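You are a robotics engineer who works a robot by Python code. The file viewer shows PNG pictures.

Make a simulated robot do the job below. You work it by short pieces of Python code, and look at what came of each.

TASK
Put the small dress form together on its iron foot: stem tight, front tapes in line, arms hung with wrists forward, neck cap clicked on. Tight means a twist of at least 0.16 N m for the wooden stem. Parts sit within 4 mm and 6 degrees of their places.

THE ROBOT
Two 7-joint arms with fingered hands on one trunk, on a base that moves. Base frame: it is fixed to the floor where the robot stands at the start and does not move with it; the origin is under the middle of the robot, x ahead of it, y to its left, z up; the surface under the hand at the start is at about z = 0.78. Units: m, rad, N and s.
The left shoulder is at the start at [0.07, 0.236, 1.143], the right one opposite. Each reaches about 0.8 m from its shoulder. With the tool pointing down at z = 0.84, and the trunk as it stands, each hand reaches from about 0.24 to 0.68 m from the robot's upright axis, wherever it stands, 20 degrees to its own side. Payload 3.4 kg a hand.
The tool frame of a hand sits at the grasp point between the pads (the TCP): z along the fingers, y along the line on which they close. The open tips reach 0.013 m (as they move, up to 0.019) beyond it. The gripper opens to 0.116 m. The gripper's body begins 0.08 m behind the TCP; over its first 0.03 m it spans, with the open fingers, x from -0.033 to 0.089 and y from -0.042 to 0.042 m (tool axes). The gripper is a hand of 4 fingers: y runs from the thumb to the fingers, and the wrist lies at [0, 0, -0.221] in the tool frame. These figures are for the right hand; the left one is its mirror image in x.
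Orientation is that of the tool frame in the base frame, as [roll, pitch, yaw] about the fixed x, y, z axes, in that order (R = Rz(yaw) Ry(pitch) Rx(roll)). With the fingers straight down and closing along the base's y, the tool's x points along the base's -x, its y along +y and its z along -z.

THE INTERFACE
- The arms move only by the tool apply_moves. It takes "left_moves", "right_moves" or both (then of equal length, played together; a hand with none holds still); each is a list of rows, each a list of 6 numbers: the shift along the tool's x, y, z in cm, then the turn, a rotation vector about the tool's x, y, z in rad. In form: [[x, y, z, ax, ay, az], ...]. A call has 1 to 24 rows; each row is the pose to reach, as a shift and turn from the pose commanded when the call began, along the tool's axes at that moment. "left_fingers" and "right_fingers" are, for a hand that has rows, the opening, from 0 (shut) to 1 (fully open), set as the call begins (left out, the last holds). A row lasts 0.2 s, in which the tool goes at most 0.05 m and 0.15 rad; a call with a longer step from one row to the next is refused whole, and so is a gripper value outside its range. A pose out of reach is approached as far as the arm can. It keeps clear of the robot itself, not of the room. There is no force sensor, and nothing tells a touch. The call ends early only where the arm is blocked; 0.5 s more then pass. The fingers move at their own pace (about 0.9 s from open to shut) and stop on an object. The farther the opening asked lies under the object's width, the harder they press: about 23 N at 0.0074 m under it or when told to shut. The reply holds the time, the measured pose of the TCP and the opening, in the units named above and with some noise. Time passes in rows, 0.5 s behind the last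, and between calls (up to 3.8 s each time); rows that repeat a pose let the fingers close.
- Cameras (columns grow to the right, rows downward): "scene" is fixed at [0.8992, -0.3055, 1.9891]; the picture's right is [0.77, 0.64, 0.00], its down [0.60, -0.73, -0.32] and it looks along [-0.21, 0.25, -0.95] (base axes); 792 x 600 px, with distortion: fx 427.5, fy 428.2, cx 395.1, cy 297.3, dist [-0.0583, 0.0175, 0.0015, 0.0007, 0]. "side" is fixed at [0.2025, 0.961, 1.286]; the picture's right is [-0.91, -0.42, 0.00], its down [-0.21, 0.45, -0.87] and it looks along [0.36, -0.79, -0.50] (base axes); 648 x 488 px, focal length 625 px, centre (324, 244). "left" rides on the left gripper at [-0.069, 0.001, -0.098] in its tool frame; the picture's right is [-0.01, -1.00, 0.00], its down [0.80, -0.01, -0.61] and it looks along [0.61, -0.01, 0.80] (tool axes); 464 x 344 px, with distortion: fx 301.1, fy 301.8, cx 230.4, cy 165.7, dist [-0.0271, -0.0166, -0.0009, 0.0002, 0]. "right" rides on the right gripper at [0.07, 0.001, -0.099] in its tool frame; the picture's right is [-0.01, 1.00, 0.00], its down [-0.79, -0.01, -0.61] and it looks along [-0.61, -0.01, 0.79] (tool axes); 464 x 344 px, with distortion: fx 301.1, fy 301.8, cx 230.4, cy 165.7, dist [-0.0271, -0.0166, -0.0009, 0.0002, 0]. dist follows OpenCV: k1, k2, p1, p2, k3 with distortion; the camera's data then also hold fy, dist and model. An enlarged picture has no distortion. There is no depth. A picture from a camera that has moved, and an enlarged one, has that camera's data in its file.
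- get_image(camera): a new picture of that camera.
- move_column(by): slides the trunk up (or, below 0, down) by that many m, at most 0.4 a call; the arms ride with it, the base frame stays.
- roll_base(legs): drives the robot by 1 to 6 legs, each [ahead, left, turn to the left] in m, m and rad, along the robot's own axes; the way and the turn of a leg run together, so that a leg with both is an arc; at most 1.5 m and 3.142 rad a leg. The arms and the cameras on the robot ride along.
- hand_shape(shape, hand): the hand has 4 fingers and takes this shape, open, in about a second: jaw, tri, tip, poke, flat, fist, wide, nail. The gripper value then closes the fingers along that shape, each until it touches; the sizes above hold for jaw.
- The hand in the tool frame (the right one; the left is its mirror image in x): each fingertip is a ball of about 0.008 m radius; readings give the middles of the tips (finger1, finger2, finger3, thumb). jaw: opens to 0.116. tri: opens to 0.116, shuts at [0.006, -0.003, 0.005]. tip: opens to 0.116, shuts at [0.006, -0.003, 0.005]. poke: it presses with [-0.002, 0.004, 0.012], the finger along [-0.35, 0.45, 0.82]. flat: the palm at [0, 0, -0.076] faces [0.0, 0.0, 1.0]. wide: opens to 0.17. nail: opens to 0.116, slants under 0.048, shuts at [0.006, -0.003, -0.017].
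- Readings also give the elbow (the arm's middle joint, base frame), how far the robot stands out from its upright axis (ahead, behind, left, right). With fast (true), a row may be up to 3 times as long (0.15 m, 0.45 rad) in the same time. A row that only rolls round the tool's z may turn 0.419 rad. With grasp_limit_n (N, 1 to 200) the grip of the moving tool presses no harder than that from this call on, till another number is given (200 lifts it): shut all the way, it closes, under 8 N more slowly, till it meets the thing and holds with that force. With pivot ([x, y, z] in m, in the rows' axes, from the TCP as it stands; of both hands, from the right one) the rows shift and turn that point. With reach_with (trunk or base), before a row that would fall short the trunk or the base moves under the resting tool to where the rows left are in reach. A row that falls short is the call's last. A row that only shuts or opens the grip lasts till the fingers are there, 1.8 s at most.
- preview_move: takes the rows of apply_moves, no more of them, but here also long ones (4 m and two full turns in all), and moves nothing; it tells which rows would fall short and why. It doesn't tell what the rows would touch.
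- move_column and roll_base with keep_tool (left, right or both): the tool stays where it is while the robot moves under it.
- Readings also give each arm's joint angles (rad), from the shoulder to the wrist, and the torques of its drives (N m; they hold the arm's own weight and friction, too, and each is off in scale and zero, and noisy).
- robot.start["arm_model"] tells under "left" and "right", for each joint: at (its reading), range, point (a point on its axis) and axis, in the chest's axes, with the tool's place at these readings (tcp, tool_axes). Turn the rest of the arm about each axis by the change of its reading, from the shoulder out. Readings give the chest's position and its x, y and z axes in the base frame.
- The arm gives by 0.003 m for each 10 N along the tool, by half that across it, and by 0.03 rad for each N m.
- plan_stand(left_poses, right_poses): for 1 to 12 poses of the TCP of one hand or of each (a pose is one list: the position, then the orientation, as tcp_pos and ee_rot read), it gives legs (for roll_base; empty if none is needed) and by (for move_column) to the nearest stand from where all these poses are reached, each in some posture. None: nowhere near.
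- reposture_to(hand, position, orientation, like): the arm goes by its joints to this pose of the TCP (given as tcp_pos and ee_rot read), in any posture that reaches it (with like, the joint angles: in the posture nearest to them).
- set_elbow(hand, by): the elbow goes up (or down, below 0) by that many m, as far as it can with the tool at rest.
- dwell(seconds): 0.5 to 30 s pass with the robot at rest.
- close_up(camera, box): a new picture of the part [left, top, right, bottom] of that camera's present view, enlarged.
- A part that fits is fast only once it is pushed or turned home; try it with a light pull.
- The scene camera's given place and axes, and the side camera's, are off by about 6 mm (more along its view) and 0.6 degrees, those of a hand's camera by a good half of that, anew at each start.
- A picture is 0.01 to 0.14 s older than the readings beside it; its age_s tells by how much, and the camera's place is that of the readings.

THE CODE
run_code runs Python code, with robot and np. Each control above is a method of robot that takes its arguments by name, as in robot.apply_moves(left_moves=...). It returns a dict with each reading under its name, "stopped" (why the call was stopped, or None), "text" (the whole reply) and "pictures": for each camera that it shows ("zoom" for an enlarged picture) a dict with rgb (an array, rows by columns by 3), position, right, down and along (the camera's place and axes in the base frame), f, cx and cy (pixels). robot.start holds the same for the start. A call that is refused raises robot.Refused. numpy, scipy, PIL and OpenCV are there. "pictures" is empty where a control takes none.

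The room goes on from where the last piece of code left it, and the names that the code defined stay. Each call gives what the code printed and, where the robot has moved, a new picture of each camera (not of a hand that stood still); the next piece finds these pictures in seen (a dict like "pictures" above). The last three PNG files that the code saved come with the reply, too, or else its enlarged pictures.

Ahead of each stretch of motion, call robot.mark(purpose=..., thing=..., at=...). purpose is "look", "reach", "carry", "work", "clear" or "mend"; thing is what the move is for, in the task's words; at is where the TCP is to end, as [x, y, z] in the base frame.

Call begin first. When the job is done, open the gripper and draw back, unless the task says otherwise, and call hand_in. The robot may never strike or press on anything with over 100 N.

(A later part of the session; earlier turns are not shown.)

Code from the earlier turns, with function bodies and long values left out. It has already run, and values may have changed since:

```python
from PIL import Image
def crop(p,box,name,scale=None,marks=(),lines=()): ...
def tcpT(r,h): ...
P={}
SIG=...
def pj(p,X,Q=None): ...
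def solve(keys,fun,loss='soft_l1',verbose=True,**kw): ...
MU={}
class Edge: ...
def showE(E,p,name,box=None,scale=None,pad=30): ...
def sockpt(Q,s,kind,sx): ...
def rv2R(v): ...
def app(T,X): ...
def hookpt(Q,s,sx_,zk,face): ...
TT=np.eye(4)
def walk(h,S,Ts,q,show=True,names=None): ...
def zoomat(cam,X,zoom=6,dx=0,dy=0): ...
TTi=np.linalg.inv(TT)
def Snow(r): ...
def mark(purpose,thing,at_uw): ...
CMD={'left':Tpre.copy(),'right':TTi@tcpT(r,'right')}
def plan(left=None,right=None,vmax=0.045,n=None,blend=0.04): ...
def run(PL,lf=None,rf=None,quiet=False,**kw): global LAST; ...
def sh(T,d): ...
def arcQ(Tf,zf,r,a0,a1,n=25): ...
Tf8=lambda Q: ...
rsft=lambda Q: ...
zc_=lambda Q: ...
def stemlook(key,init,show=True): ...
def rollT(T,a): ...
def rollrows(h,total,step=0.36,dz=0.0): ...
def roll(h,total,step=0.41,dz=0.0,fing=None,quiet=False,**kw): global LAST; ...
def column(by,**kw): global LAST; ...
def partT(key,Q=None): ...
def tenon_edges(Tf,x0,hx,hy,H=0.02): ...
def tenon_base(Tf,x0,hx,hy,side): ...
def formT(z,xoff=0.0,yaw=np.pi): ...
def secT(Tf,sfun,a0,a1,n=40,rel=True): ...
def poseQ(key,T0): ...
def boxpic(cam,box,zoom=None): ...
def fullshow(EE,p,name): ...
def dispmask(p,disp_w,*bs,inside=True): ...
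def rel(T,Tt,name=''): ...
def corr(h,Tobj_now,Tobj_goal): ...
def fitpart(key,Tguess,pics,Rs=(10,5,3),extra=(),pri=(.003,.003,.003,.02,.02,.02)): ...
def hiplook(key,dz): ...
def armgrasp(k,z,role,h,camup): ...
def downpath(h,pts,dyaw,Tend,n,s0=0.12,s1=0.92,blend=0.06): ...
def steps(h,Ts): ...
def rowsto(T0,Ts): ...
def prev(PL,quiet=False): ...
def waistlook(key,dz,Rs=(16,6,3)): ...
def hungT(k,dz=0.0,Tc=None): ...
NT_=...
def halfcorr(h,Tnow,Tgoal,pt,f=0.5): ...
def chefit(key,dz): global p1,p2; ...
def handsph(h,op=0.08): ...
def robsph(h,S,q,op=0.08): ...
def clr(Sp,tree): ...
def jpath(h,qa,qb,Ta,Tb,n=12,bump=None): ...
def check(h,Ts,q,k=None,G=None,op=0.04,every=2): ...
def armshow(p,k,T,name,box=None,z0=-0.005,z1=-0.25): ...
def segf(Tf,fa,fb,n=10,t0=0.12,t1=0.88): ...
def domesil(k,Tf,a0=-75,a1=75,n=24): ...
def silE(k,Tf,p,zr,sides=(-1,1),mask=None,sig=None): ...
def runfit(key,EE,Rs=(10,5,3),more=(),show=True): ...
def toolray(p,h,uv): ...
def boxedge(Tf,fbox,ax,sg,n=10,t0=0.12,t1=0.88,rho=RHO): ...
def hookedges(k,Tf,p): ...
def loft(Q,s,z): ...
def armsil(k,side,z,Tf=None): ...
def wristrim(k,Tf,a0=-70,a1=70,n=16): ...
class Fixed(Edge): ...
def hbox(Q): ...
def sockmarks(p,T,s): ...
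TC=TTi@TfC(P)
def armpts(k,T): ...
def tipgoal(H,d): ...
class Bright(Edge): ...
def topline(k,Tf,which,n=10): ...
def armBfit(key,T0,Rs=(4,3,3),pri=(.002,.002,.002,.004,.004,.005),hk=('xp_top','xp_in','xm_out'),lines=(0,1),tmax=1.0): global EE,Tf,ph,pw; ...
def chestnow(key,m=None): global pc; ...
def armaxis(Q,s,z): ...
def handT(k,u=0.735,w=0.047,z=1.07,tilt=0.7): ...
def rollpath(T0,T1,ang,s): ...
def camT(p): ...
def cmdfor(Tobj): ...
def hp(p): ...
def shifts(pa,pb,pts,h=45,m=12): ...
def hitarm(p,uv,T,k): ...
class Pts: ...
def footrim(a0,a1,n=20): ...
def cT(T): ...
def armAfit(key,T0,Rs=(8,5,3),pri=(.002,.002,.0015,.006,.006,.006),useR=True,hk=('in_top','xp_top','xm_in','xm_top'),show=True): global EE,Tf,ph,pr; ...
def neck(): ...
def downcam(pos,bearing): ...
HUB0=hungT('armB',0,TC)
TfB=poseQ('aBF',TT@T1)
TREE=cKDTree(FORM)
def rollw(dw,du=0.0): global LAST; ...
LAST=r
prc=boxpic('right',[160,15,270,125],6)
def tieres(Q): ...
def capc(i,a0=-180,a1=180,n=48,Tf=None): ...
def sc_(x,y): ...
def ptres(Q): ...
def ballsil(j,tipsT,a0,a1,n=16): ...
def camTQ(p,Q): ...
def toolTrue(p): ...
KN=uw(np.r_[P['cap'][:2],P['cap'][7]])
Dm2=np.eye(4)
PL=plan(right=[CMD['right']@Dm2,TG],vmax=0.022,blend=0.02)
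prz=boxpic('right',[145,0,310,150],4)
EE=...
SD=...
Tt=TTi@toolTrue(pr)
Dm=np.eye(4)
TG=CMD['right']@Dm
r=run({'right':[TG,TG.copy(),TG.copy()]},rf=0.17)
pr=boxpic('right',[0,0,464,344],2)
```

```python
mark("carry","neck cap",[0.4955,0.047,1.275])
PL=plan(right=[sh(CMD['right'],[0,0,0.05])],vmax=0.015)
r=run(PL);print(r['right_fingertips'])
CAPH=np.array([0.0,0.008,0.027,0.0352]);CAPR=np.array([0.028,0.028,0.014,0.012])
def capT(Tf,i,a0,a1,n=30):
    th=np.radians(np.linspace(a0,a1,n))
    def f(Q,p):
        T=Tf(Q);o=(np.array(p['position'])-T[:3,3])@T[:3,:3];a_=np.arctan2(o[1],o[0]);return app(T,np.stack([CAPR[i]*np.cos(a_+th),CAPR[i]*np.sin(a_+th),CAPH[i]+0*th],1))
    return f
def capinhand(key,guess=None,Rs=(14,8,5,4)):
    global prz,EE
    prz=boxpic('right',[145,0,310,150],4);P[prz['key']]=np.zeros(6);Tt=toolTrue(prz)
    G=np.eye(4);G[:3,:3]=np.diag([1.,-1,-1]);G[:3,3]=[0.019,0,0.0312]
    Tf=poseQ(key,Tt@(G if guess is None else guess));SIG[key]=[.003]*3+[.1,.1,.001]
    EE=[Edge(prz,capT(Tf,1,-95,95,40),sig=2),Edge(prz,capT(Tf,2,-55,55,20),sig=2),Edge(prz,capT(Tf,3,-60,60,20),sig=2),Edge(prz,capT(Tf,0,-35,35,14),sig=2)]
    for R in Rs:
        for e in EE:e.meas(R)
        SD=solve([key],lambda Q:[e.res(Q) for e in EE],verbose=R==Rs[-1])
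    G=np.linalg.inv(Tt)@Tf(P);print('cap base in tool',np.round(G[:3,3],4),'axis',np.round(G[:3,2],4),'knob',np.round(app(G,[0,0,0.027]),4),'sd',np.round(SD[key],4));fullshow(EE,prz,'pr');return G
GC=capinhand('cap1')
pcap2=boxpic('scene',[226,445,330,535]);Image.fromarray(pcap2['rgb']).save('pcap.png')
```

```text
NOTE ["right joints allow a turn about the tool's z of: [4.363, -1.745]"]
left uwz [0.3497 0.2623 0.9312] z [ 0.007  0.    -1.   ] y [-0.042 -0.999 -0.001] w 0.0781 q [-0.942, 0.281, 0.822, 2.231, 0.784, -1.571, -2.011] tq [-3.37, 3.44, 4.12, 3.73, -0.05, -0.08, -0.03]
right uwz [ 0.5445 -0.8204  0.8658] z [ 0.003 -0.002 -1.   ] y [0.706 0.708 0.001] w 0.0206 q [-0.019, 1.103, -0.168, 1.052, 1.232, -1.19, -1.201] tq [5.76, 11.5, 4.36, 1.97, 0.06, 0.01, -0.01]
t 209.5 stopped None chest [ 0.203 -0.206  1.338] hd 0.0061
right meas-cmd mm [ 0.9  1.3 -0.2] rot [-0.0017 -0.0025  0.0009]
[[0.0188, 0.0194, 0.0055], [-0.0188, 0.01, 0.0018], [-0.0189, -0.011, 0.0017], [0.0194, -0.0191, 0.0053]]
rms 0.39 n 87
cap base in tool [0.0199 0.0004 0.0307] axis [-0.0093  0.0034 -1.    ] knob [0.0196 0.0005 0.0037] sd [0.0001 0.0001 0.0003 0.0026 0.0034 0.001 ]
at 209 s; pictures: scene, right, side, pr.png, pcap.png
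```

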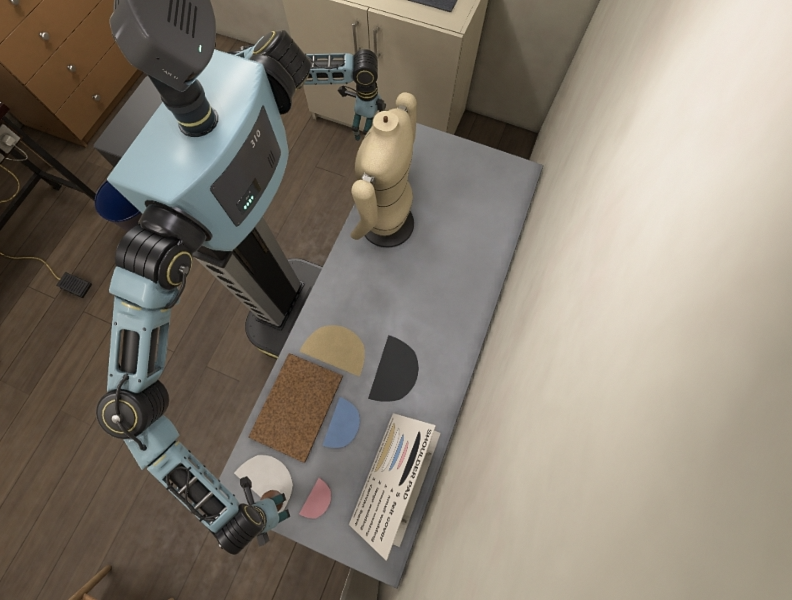

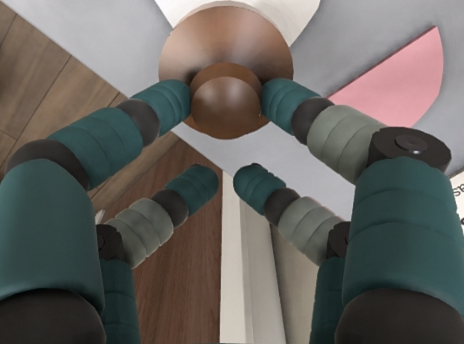

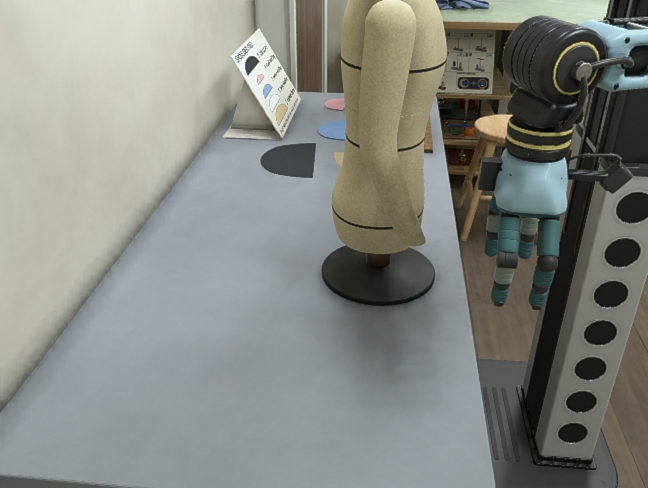

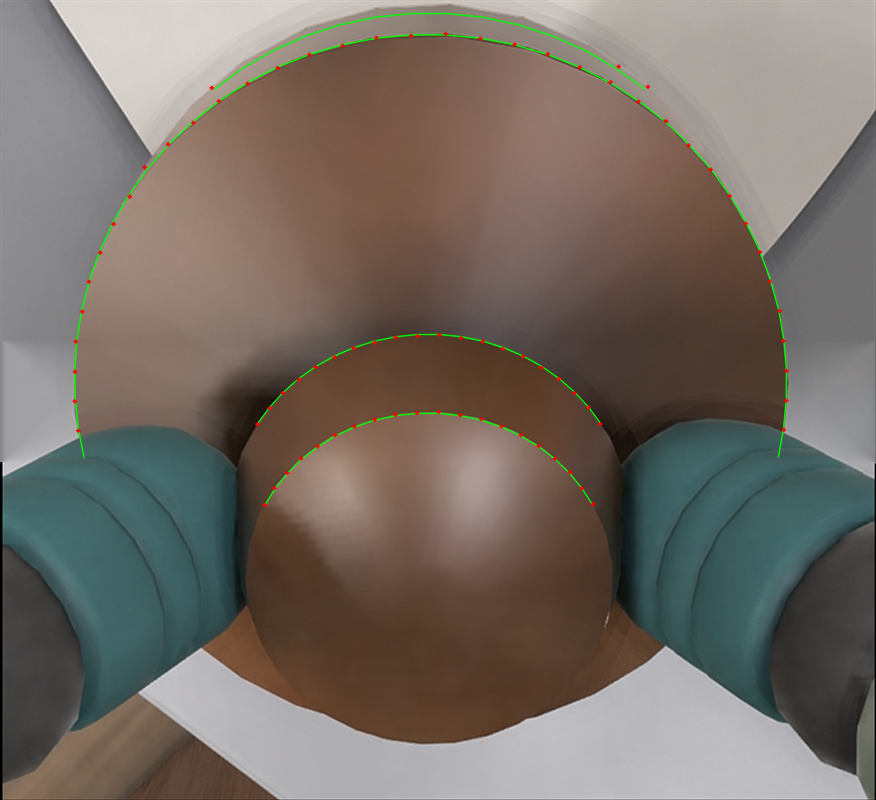

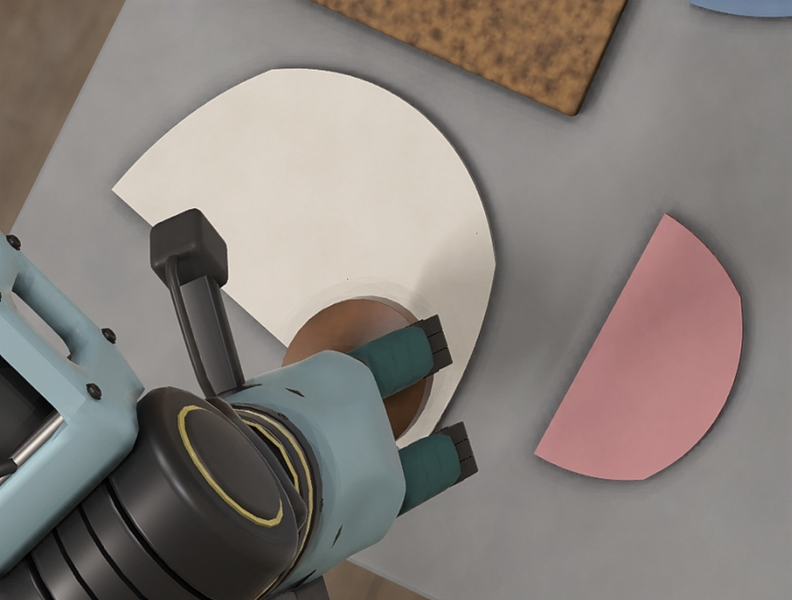

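```python
S0_=Snow(LAST);qr=np.array(LAST['right_joint angles']);NECK=TC[:3,3].copy();print(NECK)
def capcmd(pos,bearing,G=None):
    """tool pose that puts the cap's base middle at pos, level"""
    G=GC if G is None else G;T=downcam([0,0,0],bearing);ax=T[:3,:3]@G[:3,2];v=np.cross(ax,[0,0,1.]);T[:3,:3]=rv2R(v)@T[:3,:3];T[:3,3]=np.array(pos)-T[:3,:3]@G[:3,3];return T
for dw in(0.2,0.24):
  S=sh(S0_,[0,dw,0]);Si=np.linalg.inv(S);st=sh(CMD['right'],[0,dw,0])
  for bear in(200,225):
    THV=capcmd(NECK+[0,0,0.03],bear)
    Ws=[downcam([0.60,-0.40,1.05],160),downcam([0.585,-0.17,1.29],bear-15),sh(THV,[0.01,-0.04,0.012]),THV]
    print(dw,bear);qs=walk('right',S,Ws,qr);print([[float(x) for x in clr(robsph('right',S,q_,0.02),TREE)] for q_ in qs])
```

```text
[0.4953 0.0466 1.2427]
0.2 200
0 [ 0.15  1.3  -0.21  1.96  1.3  -1.63 -0.78] err 0.0000 0.000 worst 0.000 elbow [ 0.31 -0.5   1.26]
1 [ 2.21  0.85 -1.72  1.98  2.09 -1.72 -0.52] err 0.0000 0.000 worst 0.000 elbow [ 0.44 -0.43  1.45]
2 [ 2.26  0.28 -1.58  1.78  2.25 -1.6  -0.41] err 0.0000 0.000 worst 0.000 elbow [ 0.48 -0.29  1.51]
3 [ 2.25  0.14 -1.59  1.71  2.24 -1.56 -0.36] err 0.0000 0.000 worst 0.000 elbow [ 0.49 -0.25  1.51]
[[0.237, 14.0, 0.24, 0.258], [0.121, 12.0, 0.255, 0.498], [0.049, 12.0, 0.318, 0.523], [0.036, 12.0, 0.328, 0.511]]
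0.2 225
0 [ 0.15  1.3  -0.21  1.96  1.3  -1.63 -0.78] err 0.0000 0.000 worst 0.000 elbow [ 0.31 -0.5   1.26]
1 [ 2.21  0.85 -1.72  1.98  2.09 -1.72 -0.96] err 0.0000 0.000 worst 0.000 elbow [ 0.44 -0.43  1.45]
2 [ 2.26  0.25 -1.58  1.77  2.26 -1.59 -0.83] err 0.0000 0.000 worst 0.000 elbow [ 0.48 -0.28  1.51]
3 [ 2.25  0.12 -1.58  1.69  2.25 -1.55 -0.79] err 0.0000 0.000 worst 0.000 elbow [ 0.49 -0.25  1.51]
[[0.237, 14.0, 0.24, 0.258], [0.124, 12.0, 0.255, 0.498], [0.05, 12.0, 0.319, 0.523], [0.035, 12.0, 0.329, 0.511]]
0.24 200
0 [ 0.04  1.41 -0.14  1.88  1.39 -1.53 -0.89] err 0.0000 0.000 worst 0.000 elbow [ 0.3  -0.47  1.29]
1 [ 2.23  0.98 -1.75  2.01  2.07 -1.76 -0.61] err 0.0000 0.000 worst 0.000 elbow [ 0.42 -0.41  1.44]
2 [ 2.3   0.42 -1.63  1.89  2.28 -1.59 -0.46] err 0.0000 0.000 worst 0.000 elbow [ 0.47 -0.29  1.51]
3 [ 2.29  0.28 -1.63  1.84  2.27 -1.54 -0.39] err 0.0000 0.000 worst 0.000 elbow [ 0.48 -0.25  1.51]
[[0.237, 14.0, 0.24, 0.258], [0.121, 12.0, 0.255, 0.498], [0.049, 12.0, 0.318, 0.523], [0.036, 12.0, 0.328, 0.511]]
0.24 225
0 [ 0.04  1.41 -0.14  1.88  1.39 -1.53 -0.89] err 0.0000 0.000 worst 0.000 elbow [ 0.3  -0.47  1.29]
1 [ 2.23  0.98 -1.75  2.01  2.07 -1.76 -1.05] err 0.0000 0.000 worst 0.000 elbow [ 0.42 -0.41  1.44]
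2 [ 2.31  0.4  -1.63  1.89  2.29 -1.58 -0.88] err 0.0000 0.000 worst 0.000 elbow [ 0.47 -0.28  1.51]
3 [ 2.3   0.26 -1.63  1.83  2.29 -1.53 -0.82] err 0.0000 0.000 worst 0.000 elbow [ 0.48 -0.24  1.52]
[[0.237, 14.0, 0.24, 0.258], [0.124, 12.0, 0.255, 0.498], [0.05, 12.0, 0.319, 0.523], [0.035, 12.0, 0.329, 0.511]]
at 209 s; pictures: none, as the robot has not moved
```

```python
r=run({'right':[CMD['right'].copy()]},rf=0.11);print(r['right_fingertips'])
GC=capinhand('cap2',GC,Rs=(8,5,4))
if abs(GC[0,2])<0.05 and abs(app(GC,[0,0,0.027])[0]-0.019)<0.002:
    r=rollw(0.23);print(r['right_fingertips'])
    for h in CMD: CMD[h]=TTi@tcpT(LAST,h)
    GC=capinhand('cap3',GC,Rs=(8,5,4))
```

```text
NOTE ["right joints allow a turn about the tool's z of: [4.363, -1.745]"]
left uwz [0.3496 0.2623 0.9312] z [ 0.007  0.    -1.   ] y [-0.042 -0.999 -0.001] w 0.0781 q [-0.942, 0.281, 0.822, 2.231, 0.784, -1.571, -2.011] tq [-3.49, 3.98, 4.03, 3.74, -0.06, -0.08, -0.03]
right uwz [ 0.5444 -0.8204  0.8657] z [ 0.003 -0.002 -1.   ] y [0.706 0.708 0.001] w 0.0193 q [-0.017, 1.101, -0.168, 1.052, 1.232, -1.19, -1.201] tq [5.28, 11.78, 4.47, 2.24, 0.06, 0.0, 0.0]
t 210.3 stopped None chest [ 0.203 -0.206  1.338] hd 0.0061
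right meas-cmd mm [ 0.8  1.3 -0.3] rot [-0.0017 -0.0025  0.0009]
[[0.0188, 0.0194, 0.0055], [-0.0184, 0.005, -0.0001], [-0.0193, -0.0045, 0.0], [0.019, -0.0167, 0.0036]]
rms 0.68 n 96
cap base in tool [0.0201 0.0006 0.031 ] axis [-0.0202  0.014  -0.9997] knob [0.0195 0.001  0.004 ] sd [0.0001 0.0001 0.0003 0.0026 0.0033 0.001 ]
left meas-cmd mm [ 0.5  3.  -0.8] rot [-0.0011  0.001   0.002 ]
right meas-cmd mm [4.9 4.9 0.5] rot [-0.0031 -0.004   0.0029]
left uwz [0.3493 0.497  0.9303] z [ 0.007 -0.001 -1.   ] y [-0.042 -0.999  0.001] w 0.0781 q [-0.942, 0.281, 0.822, 2.231, 0.784, -1.571, -2.011] tq [-3.49, 3.88, 3.94, 3.73, 0.0, -0.07, -0.08]
right uwz [ 0.5459 -0.5858  0.8665] z [ 0.004 -0.003 -1.   ] y [0.706 0.708 0.001] w 0.0191 q [-0.019, 1.101, -0.168, 1.052, 1.232, -1.19, -1.201] tq [5.07, 11.9, 4.35, 2.16, 0.03, 0.02, 0.02]
t 212.6 stopped None chest [0.203 0.029 1.337] hd 0.0041
['robot x, y, heading: [0.1811, 0.0911, 0.319]', 'stands out: [0.397, 0.263, 0.538, 0.671]']
[[0.0188, 0.0194, 0.0055], [-0.0184, 0.005, -0.0001], [-0.0193, -0.0045, 0.0], [0.0192, -0.0182, 0.004]]
rms 0.81 n 94
cap base in tool [0.0199 0.0007 0.0308] axis [-0.0144  0.0085 -0.9999] knob [0.0195 0.0009 0.0038] sd [0.0001 0.0001 0.0003 0.0027 0.0035 0.001 ]
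at 213 s; pictures: scene, right, left, side, pr.png
```

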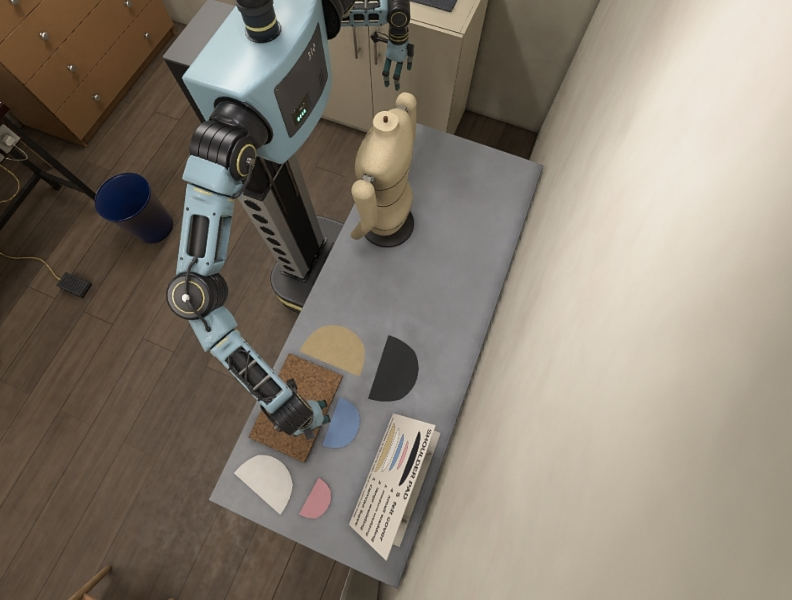

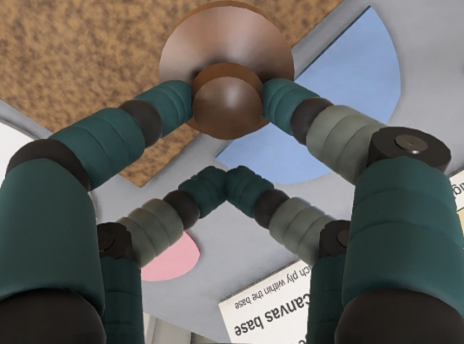

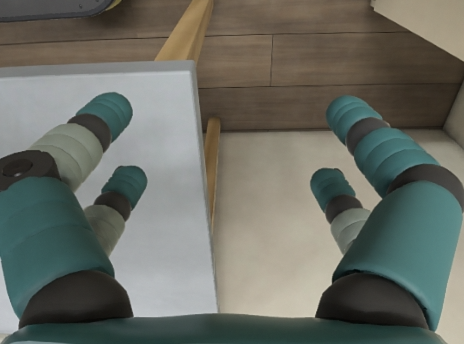

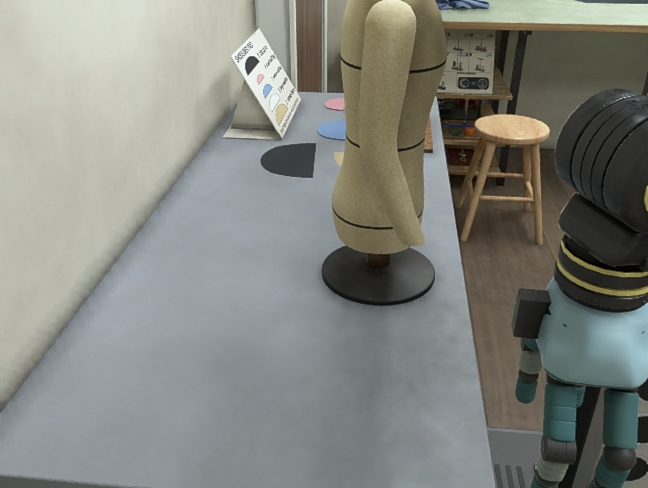

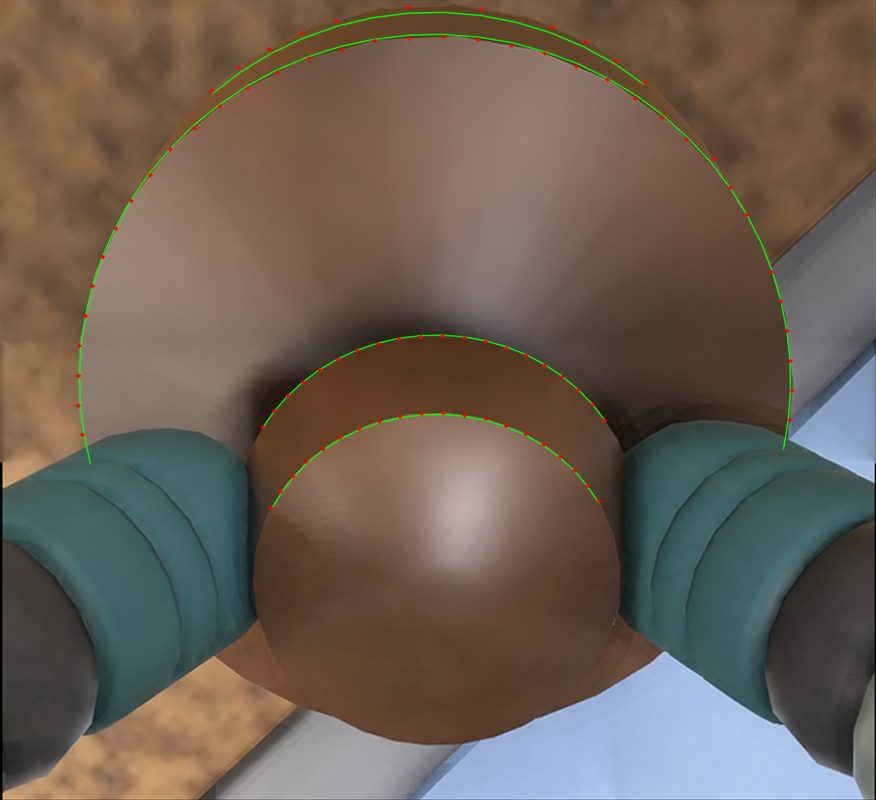

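```python
S=Snow(LAST);Si=np.linalg.inv(S);qr=np.array(LAST['right_joint angles'])
THV=capcmd(NECK+[0,0,0.033],205)
Ws=[downcam([0.61,-0.34,1.02],160),downcam([0.60,-0.15,1.28],185),sh(THV,[0.02,-0.05,0.012]),THV]
PL=plan(right=Ws,vmax=0.045,blend=0.12);print(len(PL['right']),steps('right',PL['right']))
check('right',PL['right'],qr,op=0.02,every=2)
CP=np.array([app(T@GC,[0,0,-0.003]) for T in PL['right']]);print('cap clearance',np.round(TREE.query(CP)[0]-0.028,3)[-10:],np.round(CP[-6:],3))
ok=prev(PL)
```

```text
21 (np.float64(0.044), np.float64(0.089))
0 [ 0.549 -0.573  0.875] [-0.07  1.13 -0.15  1.15  1.24 -1.2  -1.15] [0.233, 28.0, 0.29, 0.083]  
2 [ 0.567 -0.506  0.916] [-0.22  1.25 -0.09  1.49  1.26 -1.24 -0.97] [0.239, 28.0, 0.274, 0.124]  
4 [ 0.586 -0.433  0.962] [-0.15  1.29 -0.12  1.75  1.24 -1.37 -0.84] [0.239, 28.0, 0.255, 0.17]  
6 [ 0.6   -0.364  1.014] [ 0.1   1.22 -0.22  1.93  1.2  -1.59 -0.77] [0.203, 20.0, 0.24, 0.222]  
8 [ 0.606 -0.302  1.076] [ 0.59  1.26 -0.61  2.06  1.34 -1.7  -0.66] [0.151, 14.0, 0.234, 0.284]  
10 [ 0.605 -0.248  1.146] [ 1.28  1.23 -1.15  2.11  1.56 -1.75 -0.57] [0.111, 14.0, 0.235, 0.354]  
12 [ 0.602 -0.196  1.217] [ 1.91  1.08 -1.62  2.07  1.84 -1.72 -0.54] [0.103, 12.0, 0.238, 0.425]  
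14 [ 0.589 -0.132  1.275] [ 2.21  0.85 -1.76  2.    2.07 -1.67 -0.56] [0.099, 12.0, 0.252, 0.483]  
16 [ 0.559 -0.055  1.304] [ 2.25  0.62 -1.67  1.95  2.19 -1.64 -0.55] [0.084, 12.0, 0.283, 0.512]  
18 [0.526 0.022 1.314] [ 2.26  0.37 -1.6   1.86  2.25 -1.59 -0.51] [0.046, 12.0, 0.316, 0.522]  
20 [0.513 0.054 1.307] [ 2.27  0.27 -1.59  1.82  2.25 -1.56 -0.46] [0.039, 12.0, 0.329, 0.514]  
cap clearance [ 0.104  0.086  0.074  0.066  0.061  0.062  0.034  0.008 -0.008 -0.01 ] [[ 0.556 -0.097  1.259]
 [ 0.54  -0.06   1.27 ]
 [ 0.523 -0.022  1.28 ]
 [ 0.508  0.015  1.28 ]
 [ 0.499  0.038  1.275]
 [ 0.495  0.047  1.273]]
every row is in reach
at 213 s; pictures: scene, side
```

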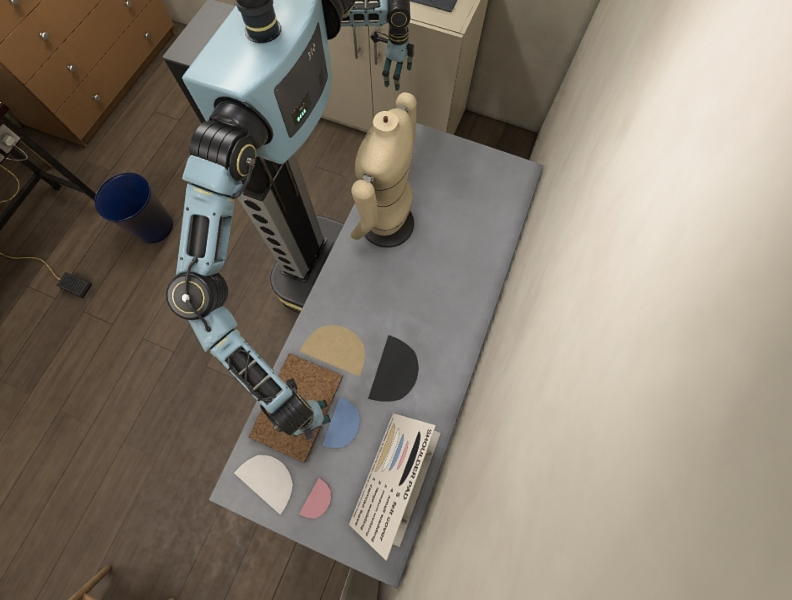

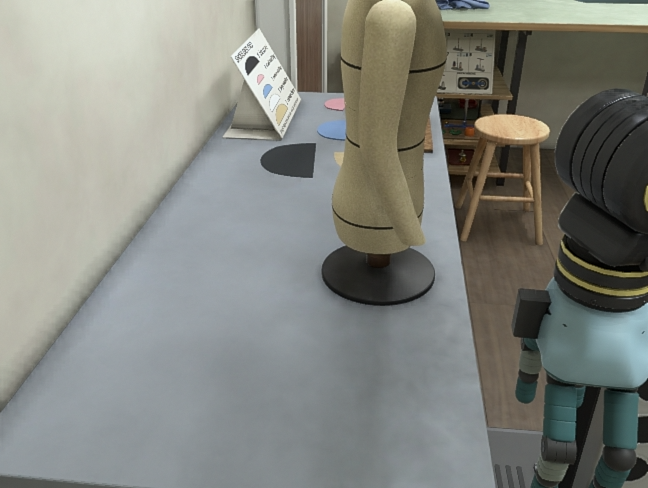

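```python
mark("carry","neck cap",capcmd(NECK,205)[:3,3])
r=run(PL);print(r['right_fingertips'])
GC=capinhand('cap4',GC,Rs=(8,5,4))
pc=zoomat('scene',app(TT,[NECK+[0,0,0.02]]),6);pr=boxpic('right',[0,0,464,344],2)
Tcap=TT@CMD['right']@GC
crop(pc,[250,120,560,440],'pc',lines=[pj(pc,capT(cT(Tcap),i,-180,180,60)(P,pc)) for i in(0,1)]+[pj(pc,secT(cT(TT@TC),NT_,-180,180,60)(P,pc))])
crop(pr,[200,0,780,500],'pr2',lines=[pj(pr,secT(cT(TT@TC),NT_,-180,180,60)(P,pr))]);
```

```text
NOTE ["right joints allow a turn about the tool's z of: [3.84, -2.793]"]
left uwz [0.3499 0.4974 0.9301] z [ 0.007 -0.001 -1.   ] y [-0.042 -0.999  0.001] w 0.0781 q [-0.942, 0.281, 0.822, 2.232, 0.784, -1.569, -2.011] tq [-3.62, 3.43, 4.03, 3.64, -0.03, -0.08, -0.06]
right uwz [0.5136 0.0536 1.3083] z [ 0.01   0.017 -1.   ] y [-0.424  0.906  0.012] w 0.0187 q [2.035, 0.258, -1.367, 1.833, 2.082, -1.728, -0.339] tq [10.01, 2.19, 5.28, -1.58, 0.11, 0.0, 0.03]
t 218.0 stopped None chest [0.204 0.029 1.336] hd 0.0041
right meas-cmd mm [ 0.3 -0.3  1.4] rot [ 0.0035 -0.0001  0.0014]
[[0.0198, 0.0189, 0.0048], [-0.0184, 0.005, -0.0001], [-0.0193, -0.0045, 0.0], [0.0195, -0.0173, 0.0038]]
rms 0.84 n 94
cap base in tool [0.0195 0.0006 0.0322] axis [-0.0135  0.0109 -0.9998] knob [0.0192 0.0008 0.0052] sd [0.0001 0.0001 0.0003 0.003  0.0032 0.001 ]
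at 218 s; pictures: scene, right, side, pr.png, pc.png, pr2.png
```

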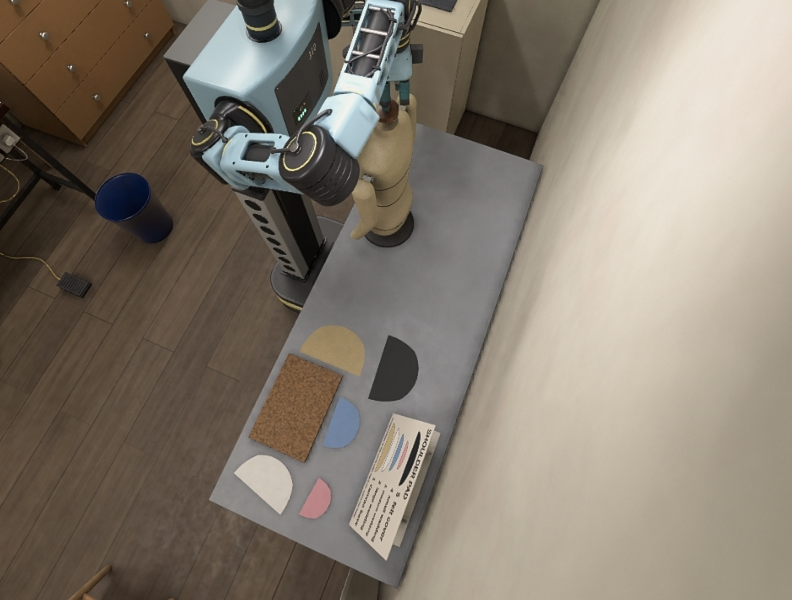

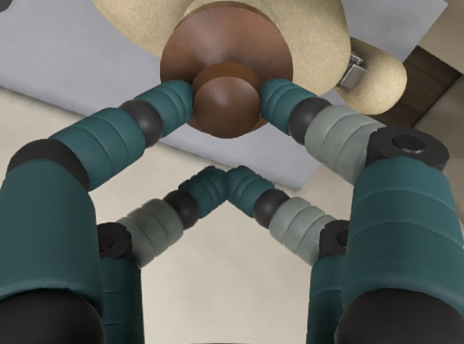

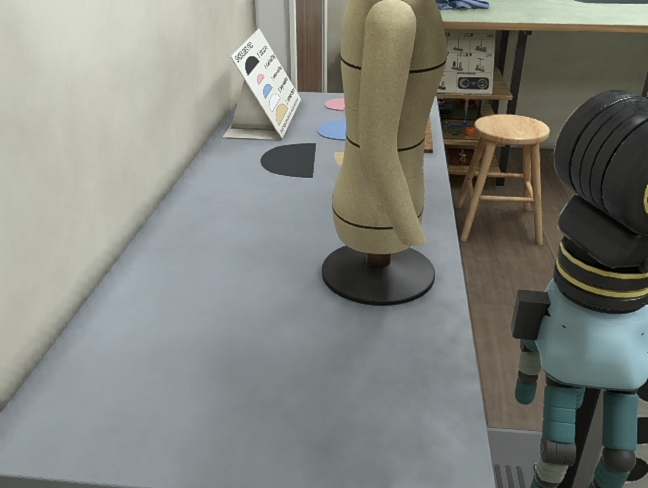

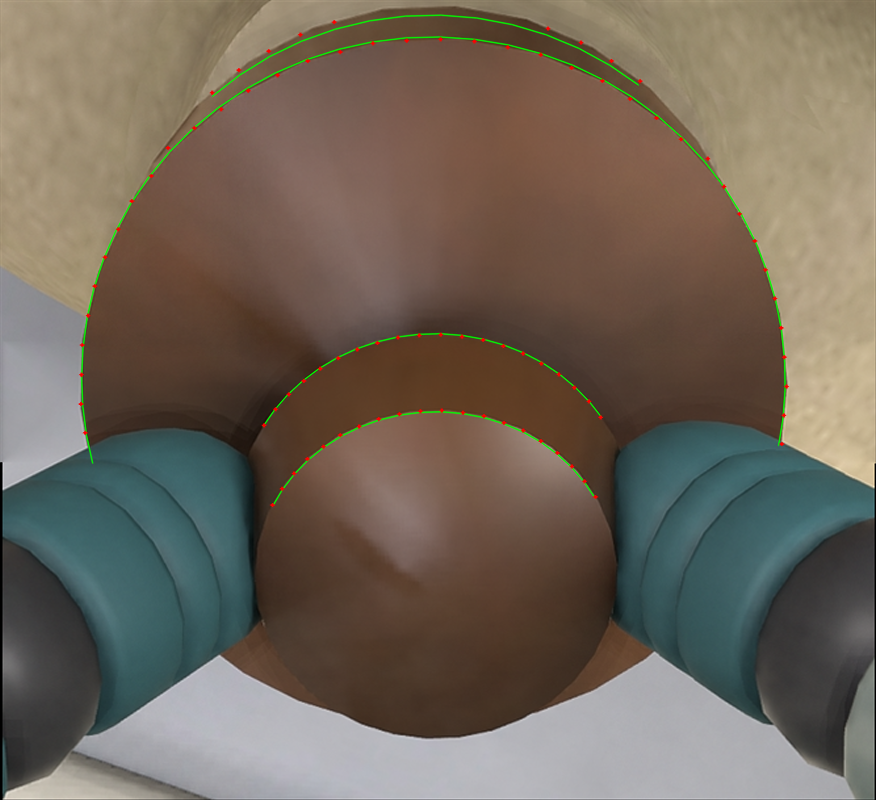

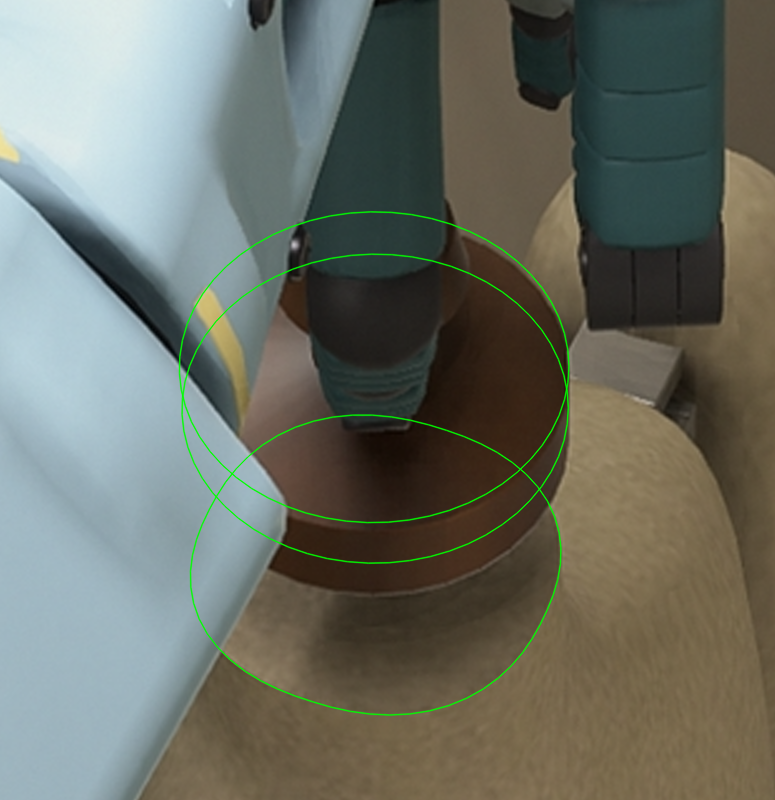

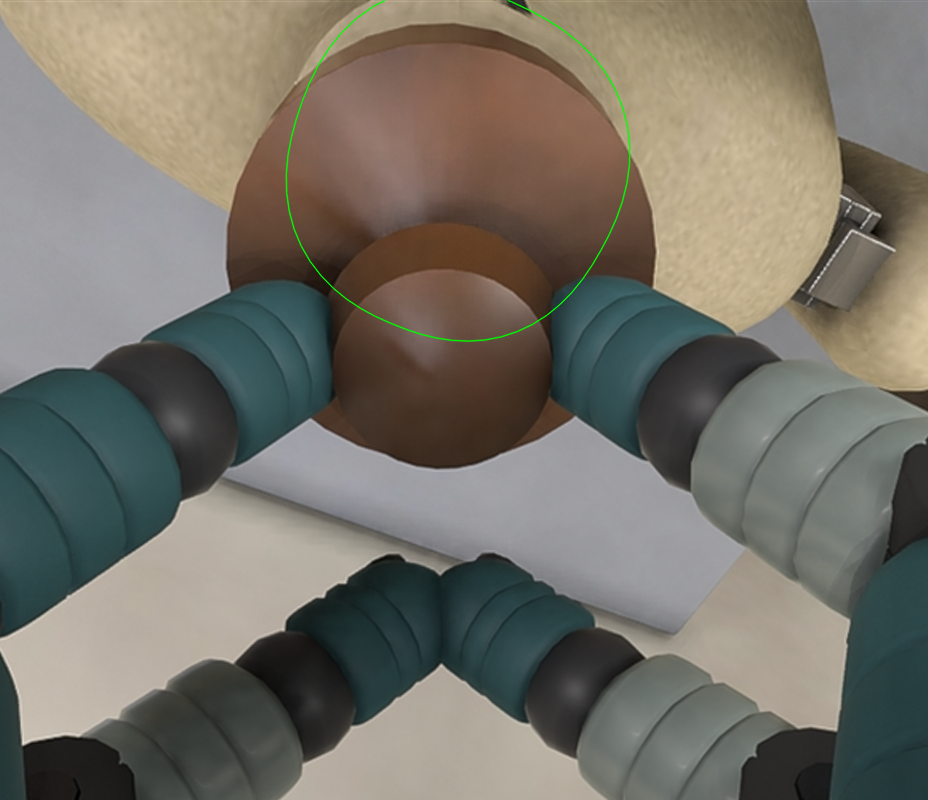

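```python
P['caps']=np.array([-0.0055,0.028]);MU['caps']=P['caps'].copy();SIG['caps']=[.003,.001]
def capT(Tf,i,a0,a1,n=30):
    th=np.radians(np.linspace(a0,a1,n))
    def f(Q,p):
        T=Tf(Q);o=(np.array(p['position'])-T[:3,3])@T[:3,:3];a_=np.arctan2(o[1],o[0]);h_,r_=(Q['caps'] if i==0 else (CAPH[i],CAPR[i]))
        return app(T,np.stack([r_*np.cos(a_+th),r_*np.sin(a_+th),h_+0*th],1))
    return f
prz=boxpic('right',[130,0,385,150],4);SIG[prz['key']]=[.004]*3+[.003]*3;P[prz['key']]=np.array([0.001,0.001,0,0,0,0.])
Tt=toolTrue(prz);T0=Tt@GC
crop(prz,[0,0,prz['rgb'].shape[1],prz['rgb'].shape[0]],'pr',lines=[pj(prz,secT(cT(TT@TC),NT_,-70,70,40)(P,prz))]+[pj(prz,capT(cT(T0),i,-90,90)(P,prz)) for i in range(4)],marks=[sockmarks(prz,TT@TC,-1)]);
```

```text
at 218 s; pictures: pr.png
```

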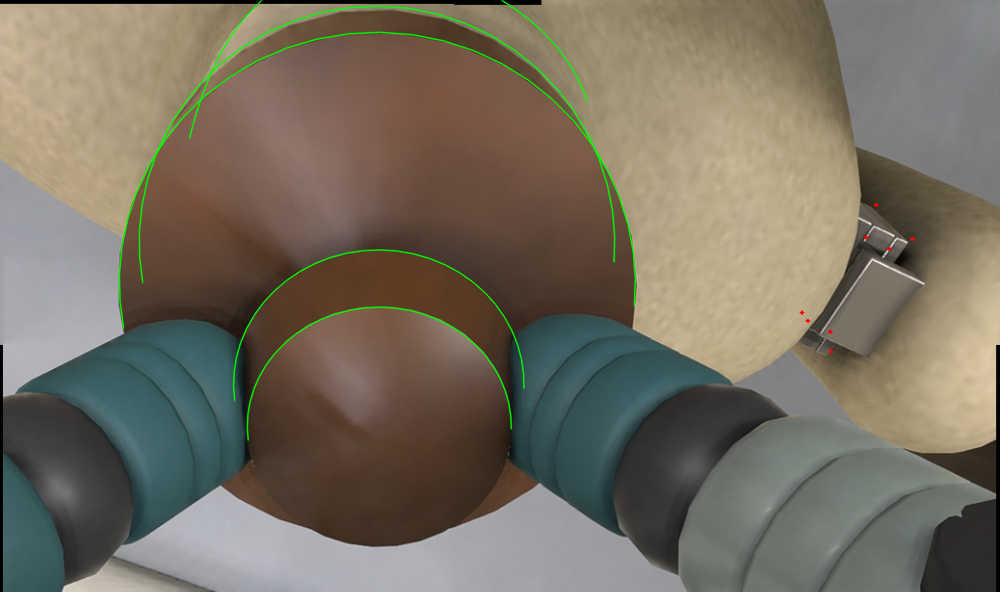

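```python
pn=boxpic('right',[150,0,305,58],6);pn['key']=prz['key']
pk=boxpic('right',[320,42,398,100]);pk['key']=prz['key']
print(pn['rgb'].shape,pk['rgb'].shape)
g=pn['rgb'].astype(np.float32);g=np.clip((g-g.mean())*2.2+128,0,255).astype(np.uint8)
crop(dict(pn,rgb=g),[0,0,pn['rgb'].shape[1],pn['rgb'].shape[0]],'pn',lines=[pj(pn,secT(cT(TT@TC),NT_,-70,70,40)(P,pn))])
crop(pk,[0,0,464,344],'pk',scale=2,marks=[sockmarks(pk,TT@TC,-1)]);print(np.round(sockmarks(pk,TT@TC,-1)*2))
```

```text
(358, 945, 3) (348, 464, 3)
[[275. 555.]
 [518. 217.]
 [187. 438.]
 [410. 116.]
 [205. 463.]
 [379. 213.]
 [273. 495.]
 [449. 248.]]
at 218 s; pictures: pn.png, pk.png
```

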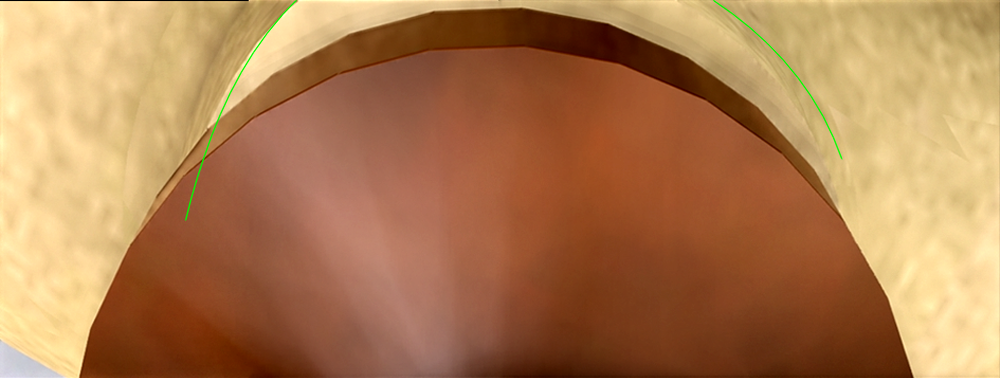

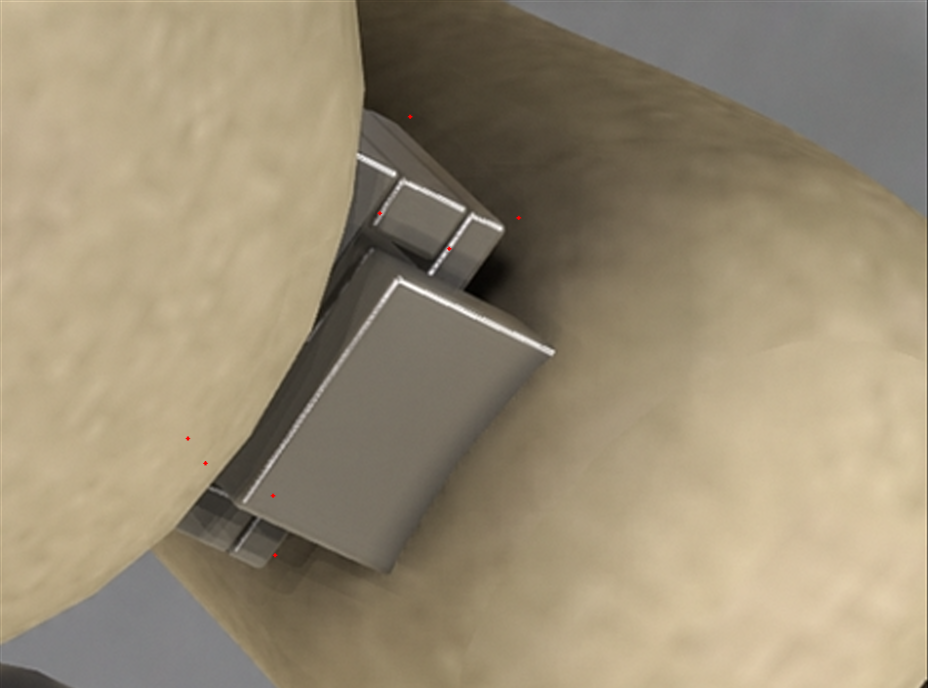

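```python
def sp_(kind,sx_): return sockpt(P,-1,kind,sx_)
front=1 if pj(pk,app(TT@TC,[sp_('ot',1)]))[0,1]<pj(pk,app(TT@TC,[sp_('ot',-1)]))[0,1] else -1
SK=Pts(pk,cT(TT@TC),[sp_('ot',front),sp_('ot',-front),sp_('si',front),sp_('so',front),sp_('ob',front)],np.array([(507,227),(263,569),(371,225),(438,260),(398,124)])/2,2.0)
pt=boxpic('right',[250,150,330,210]);pt['key']=prz['key']
pr['key']=prz['key']
Tf=poseQ('cap5',T0);SIG['cap5']=[.004]*3+[.02,.02,.001]
EN=[Edge(pn,secT(cT(TT@TC),NT_,a0,a1,12),sig=2.0,minc=0.6) for a0,a1 in((-62,-30),(30,62))]
for e in EN: print(np.round(pj(pn,e.fn(P,pn))[[0,-1]]))
solve([prz['key']],lambda Q:[SK.res(Q)]);print(P[prz['key']])
Tf=poseQ('cap5',toolTrue(prz)@GC)
def abovecap(uv):
    c_=pj(pn,capT(Tf,0,-100,100,80)(P,pn));c_=c_[np.argsort(c_[:,0])];return uv[:,1]<np.interp(uv[:,0],c_[:,0],c_[:,1])-8
for e in EN:e.mask=abovecap
mk_s=lambda uv:uv[:,0]>np.interp(uv[:,1],[150,230,290,320,340,380],[380,355,350,368,364,340])+5
EH=[Edge(prz,capT(Tf,1,-95,95,40),sig=2),Edge(prz,capT(Tf,2,-55,55,20),sig=2),Edge(prz,capT(Tf,3,-60,60,20),sig=2),Edge(pn,capT(Tf,0,-45,45,20),sig=3)]
ES=[Edge(pc,capT(Tf,0,-40,85,30),sig=0.8,mask=mk_s),Edge(pc,capT(Tf,1,-35,60,20),sig=0.8,mask=mk_s,minc=1),Edge(pc,capT(Tf,1,90,140,14),sig=0.8,mask=mk_s)]
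EE=[SK]+EN+EH+ES
SD=runfit('cap5',EE,Rs=(8,5,4,3),more=['caps']);print(P['caps'],P[prz['key']])
def capreport(Tf):
    Tn=TTi@Tf(P);B=app(Tn,[0,0,P['caps'][0]]);print('cap base from neck top, mm',np.round(1000*(B-NECK),2),'axis',np.round(Tn[:3,2],4));return Tn
Tn=capreport(Tf)
showE(EE,pc,'pc',box=[250,120,560,440]);fullshow(EE,pn,'pn')
TB_=TfB(P);hk_=[hookpt(P,-1,s_,'top',1) for s_ in(-1,1)]
crop(pk,[0,0,464,344],'pk',scale=2,marks=[sockmarks(pk,TT@TC,-1),(pj(pk,app(TB_,hk_)),(0,255,0)),(pj(pk,app(TT@HUB0,hk_)),(0,0,255))]);
```

```text
[[775. 105.]
 [634. -24.]]
[[285.  -5.]
 [188. 163.]]
rms 0.34 n 16
[ 0.0022 -0.0004  0.0015  0.0002 -0.0004 -0.0004]
rms 0.39 n 194
sd [0.0001 0.0001 0.0001 0.003  0.003  0.001 ] [(5, 1.0), (7, 1.1), (7, 0.8), (38, 0.7), (20, 0.5), (20, 0.5), (20, 0.8), (27, 0.3), (17, 0.5), (14, 0.4)]
[-0.0043  0.028 ] [ 0.0019 -0.0003 -0.0002  0.003   0.      0.002 ]
cap base from neck top, mm [ 0.89 -0.52 26.68] axis [-0.0134 -0.0053  0.9999]
at 218 s; pictures: pc.png, pn.png, pk.png
```

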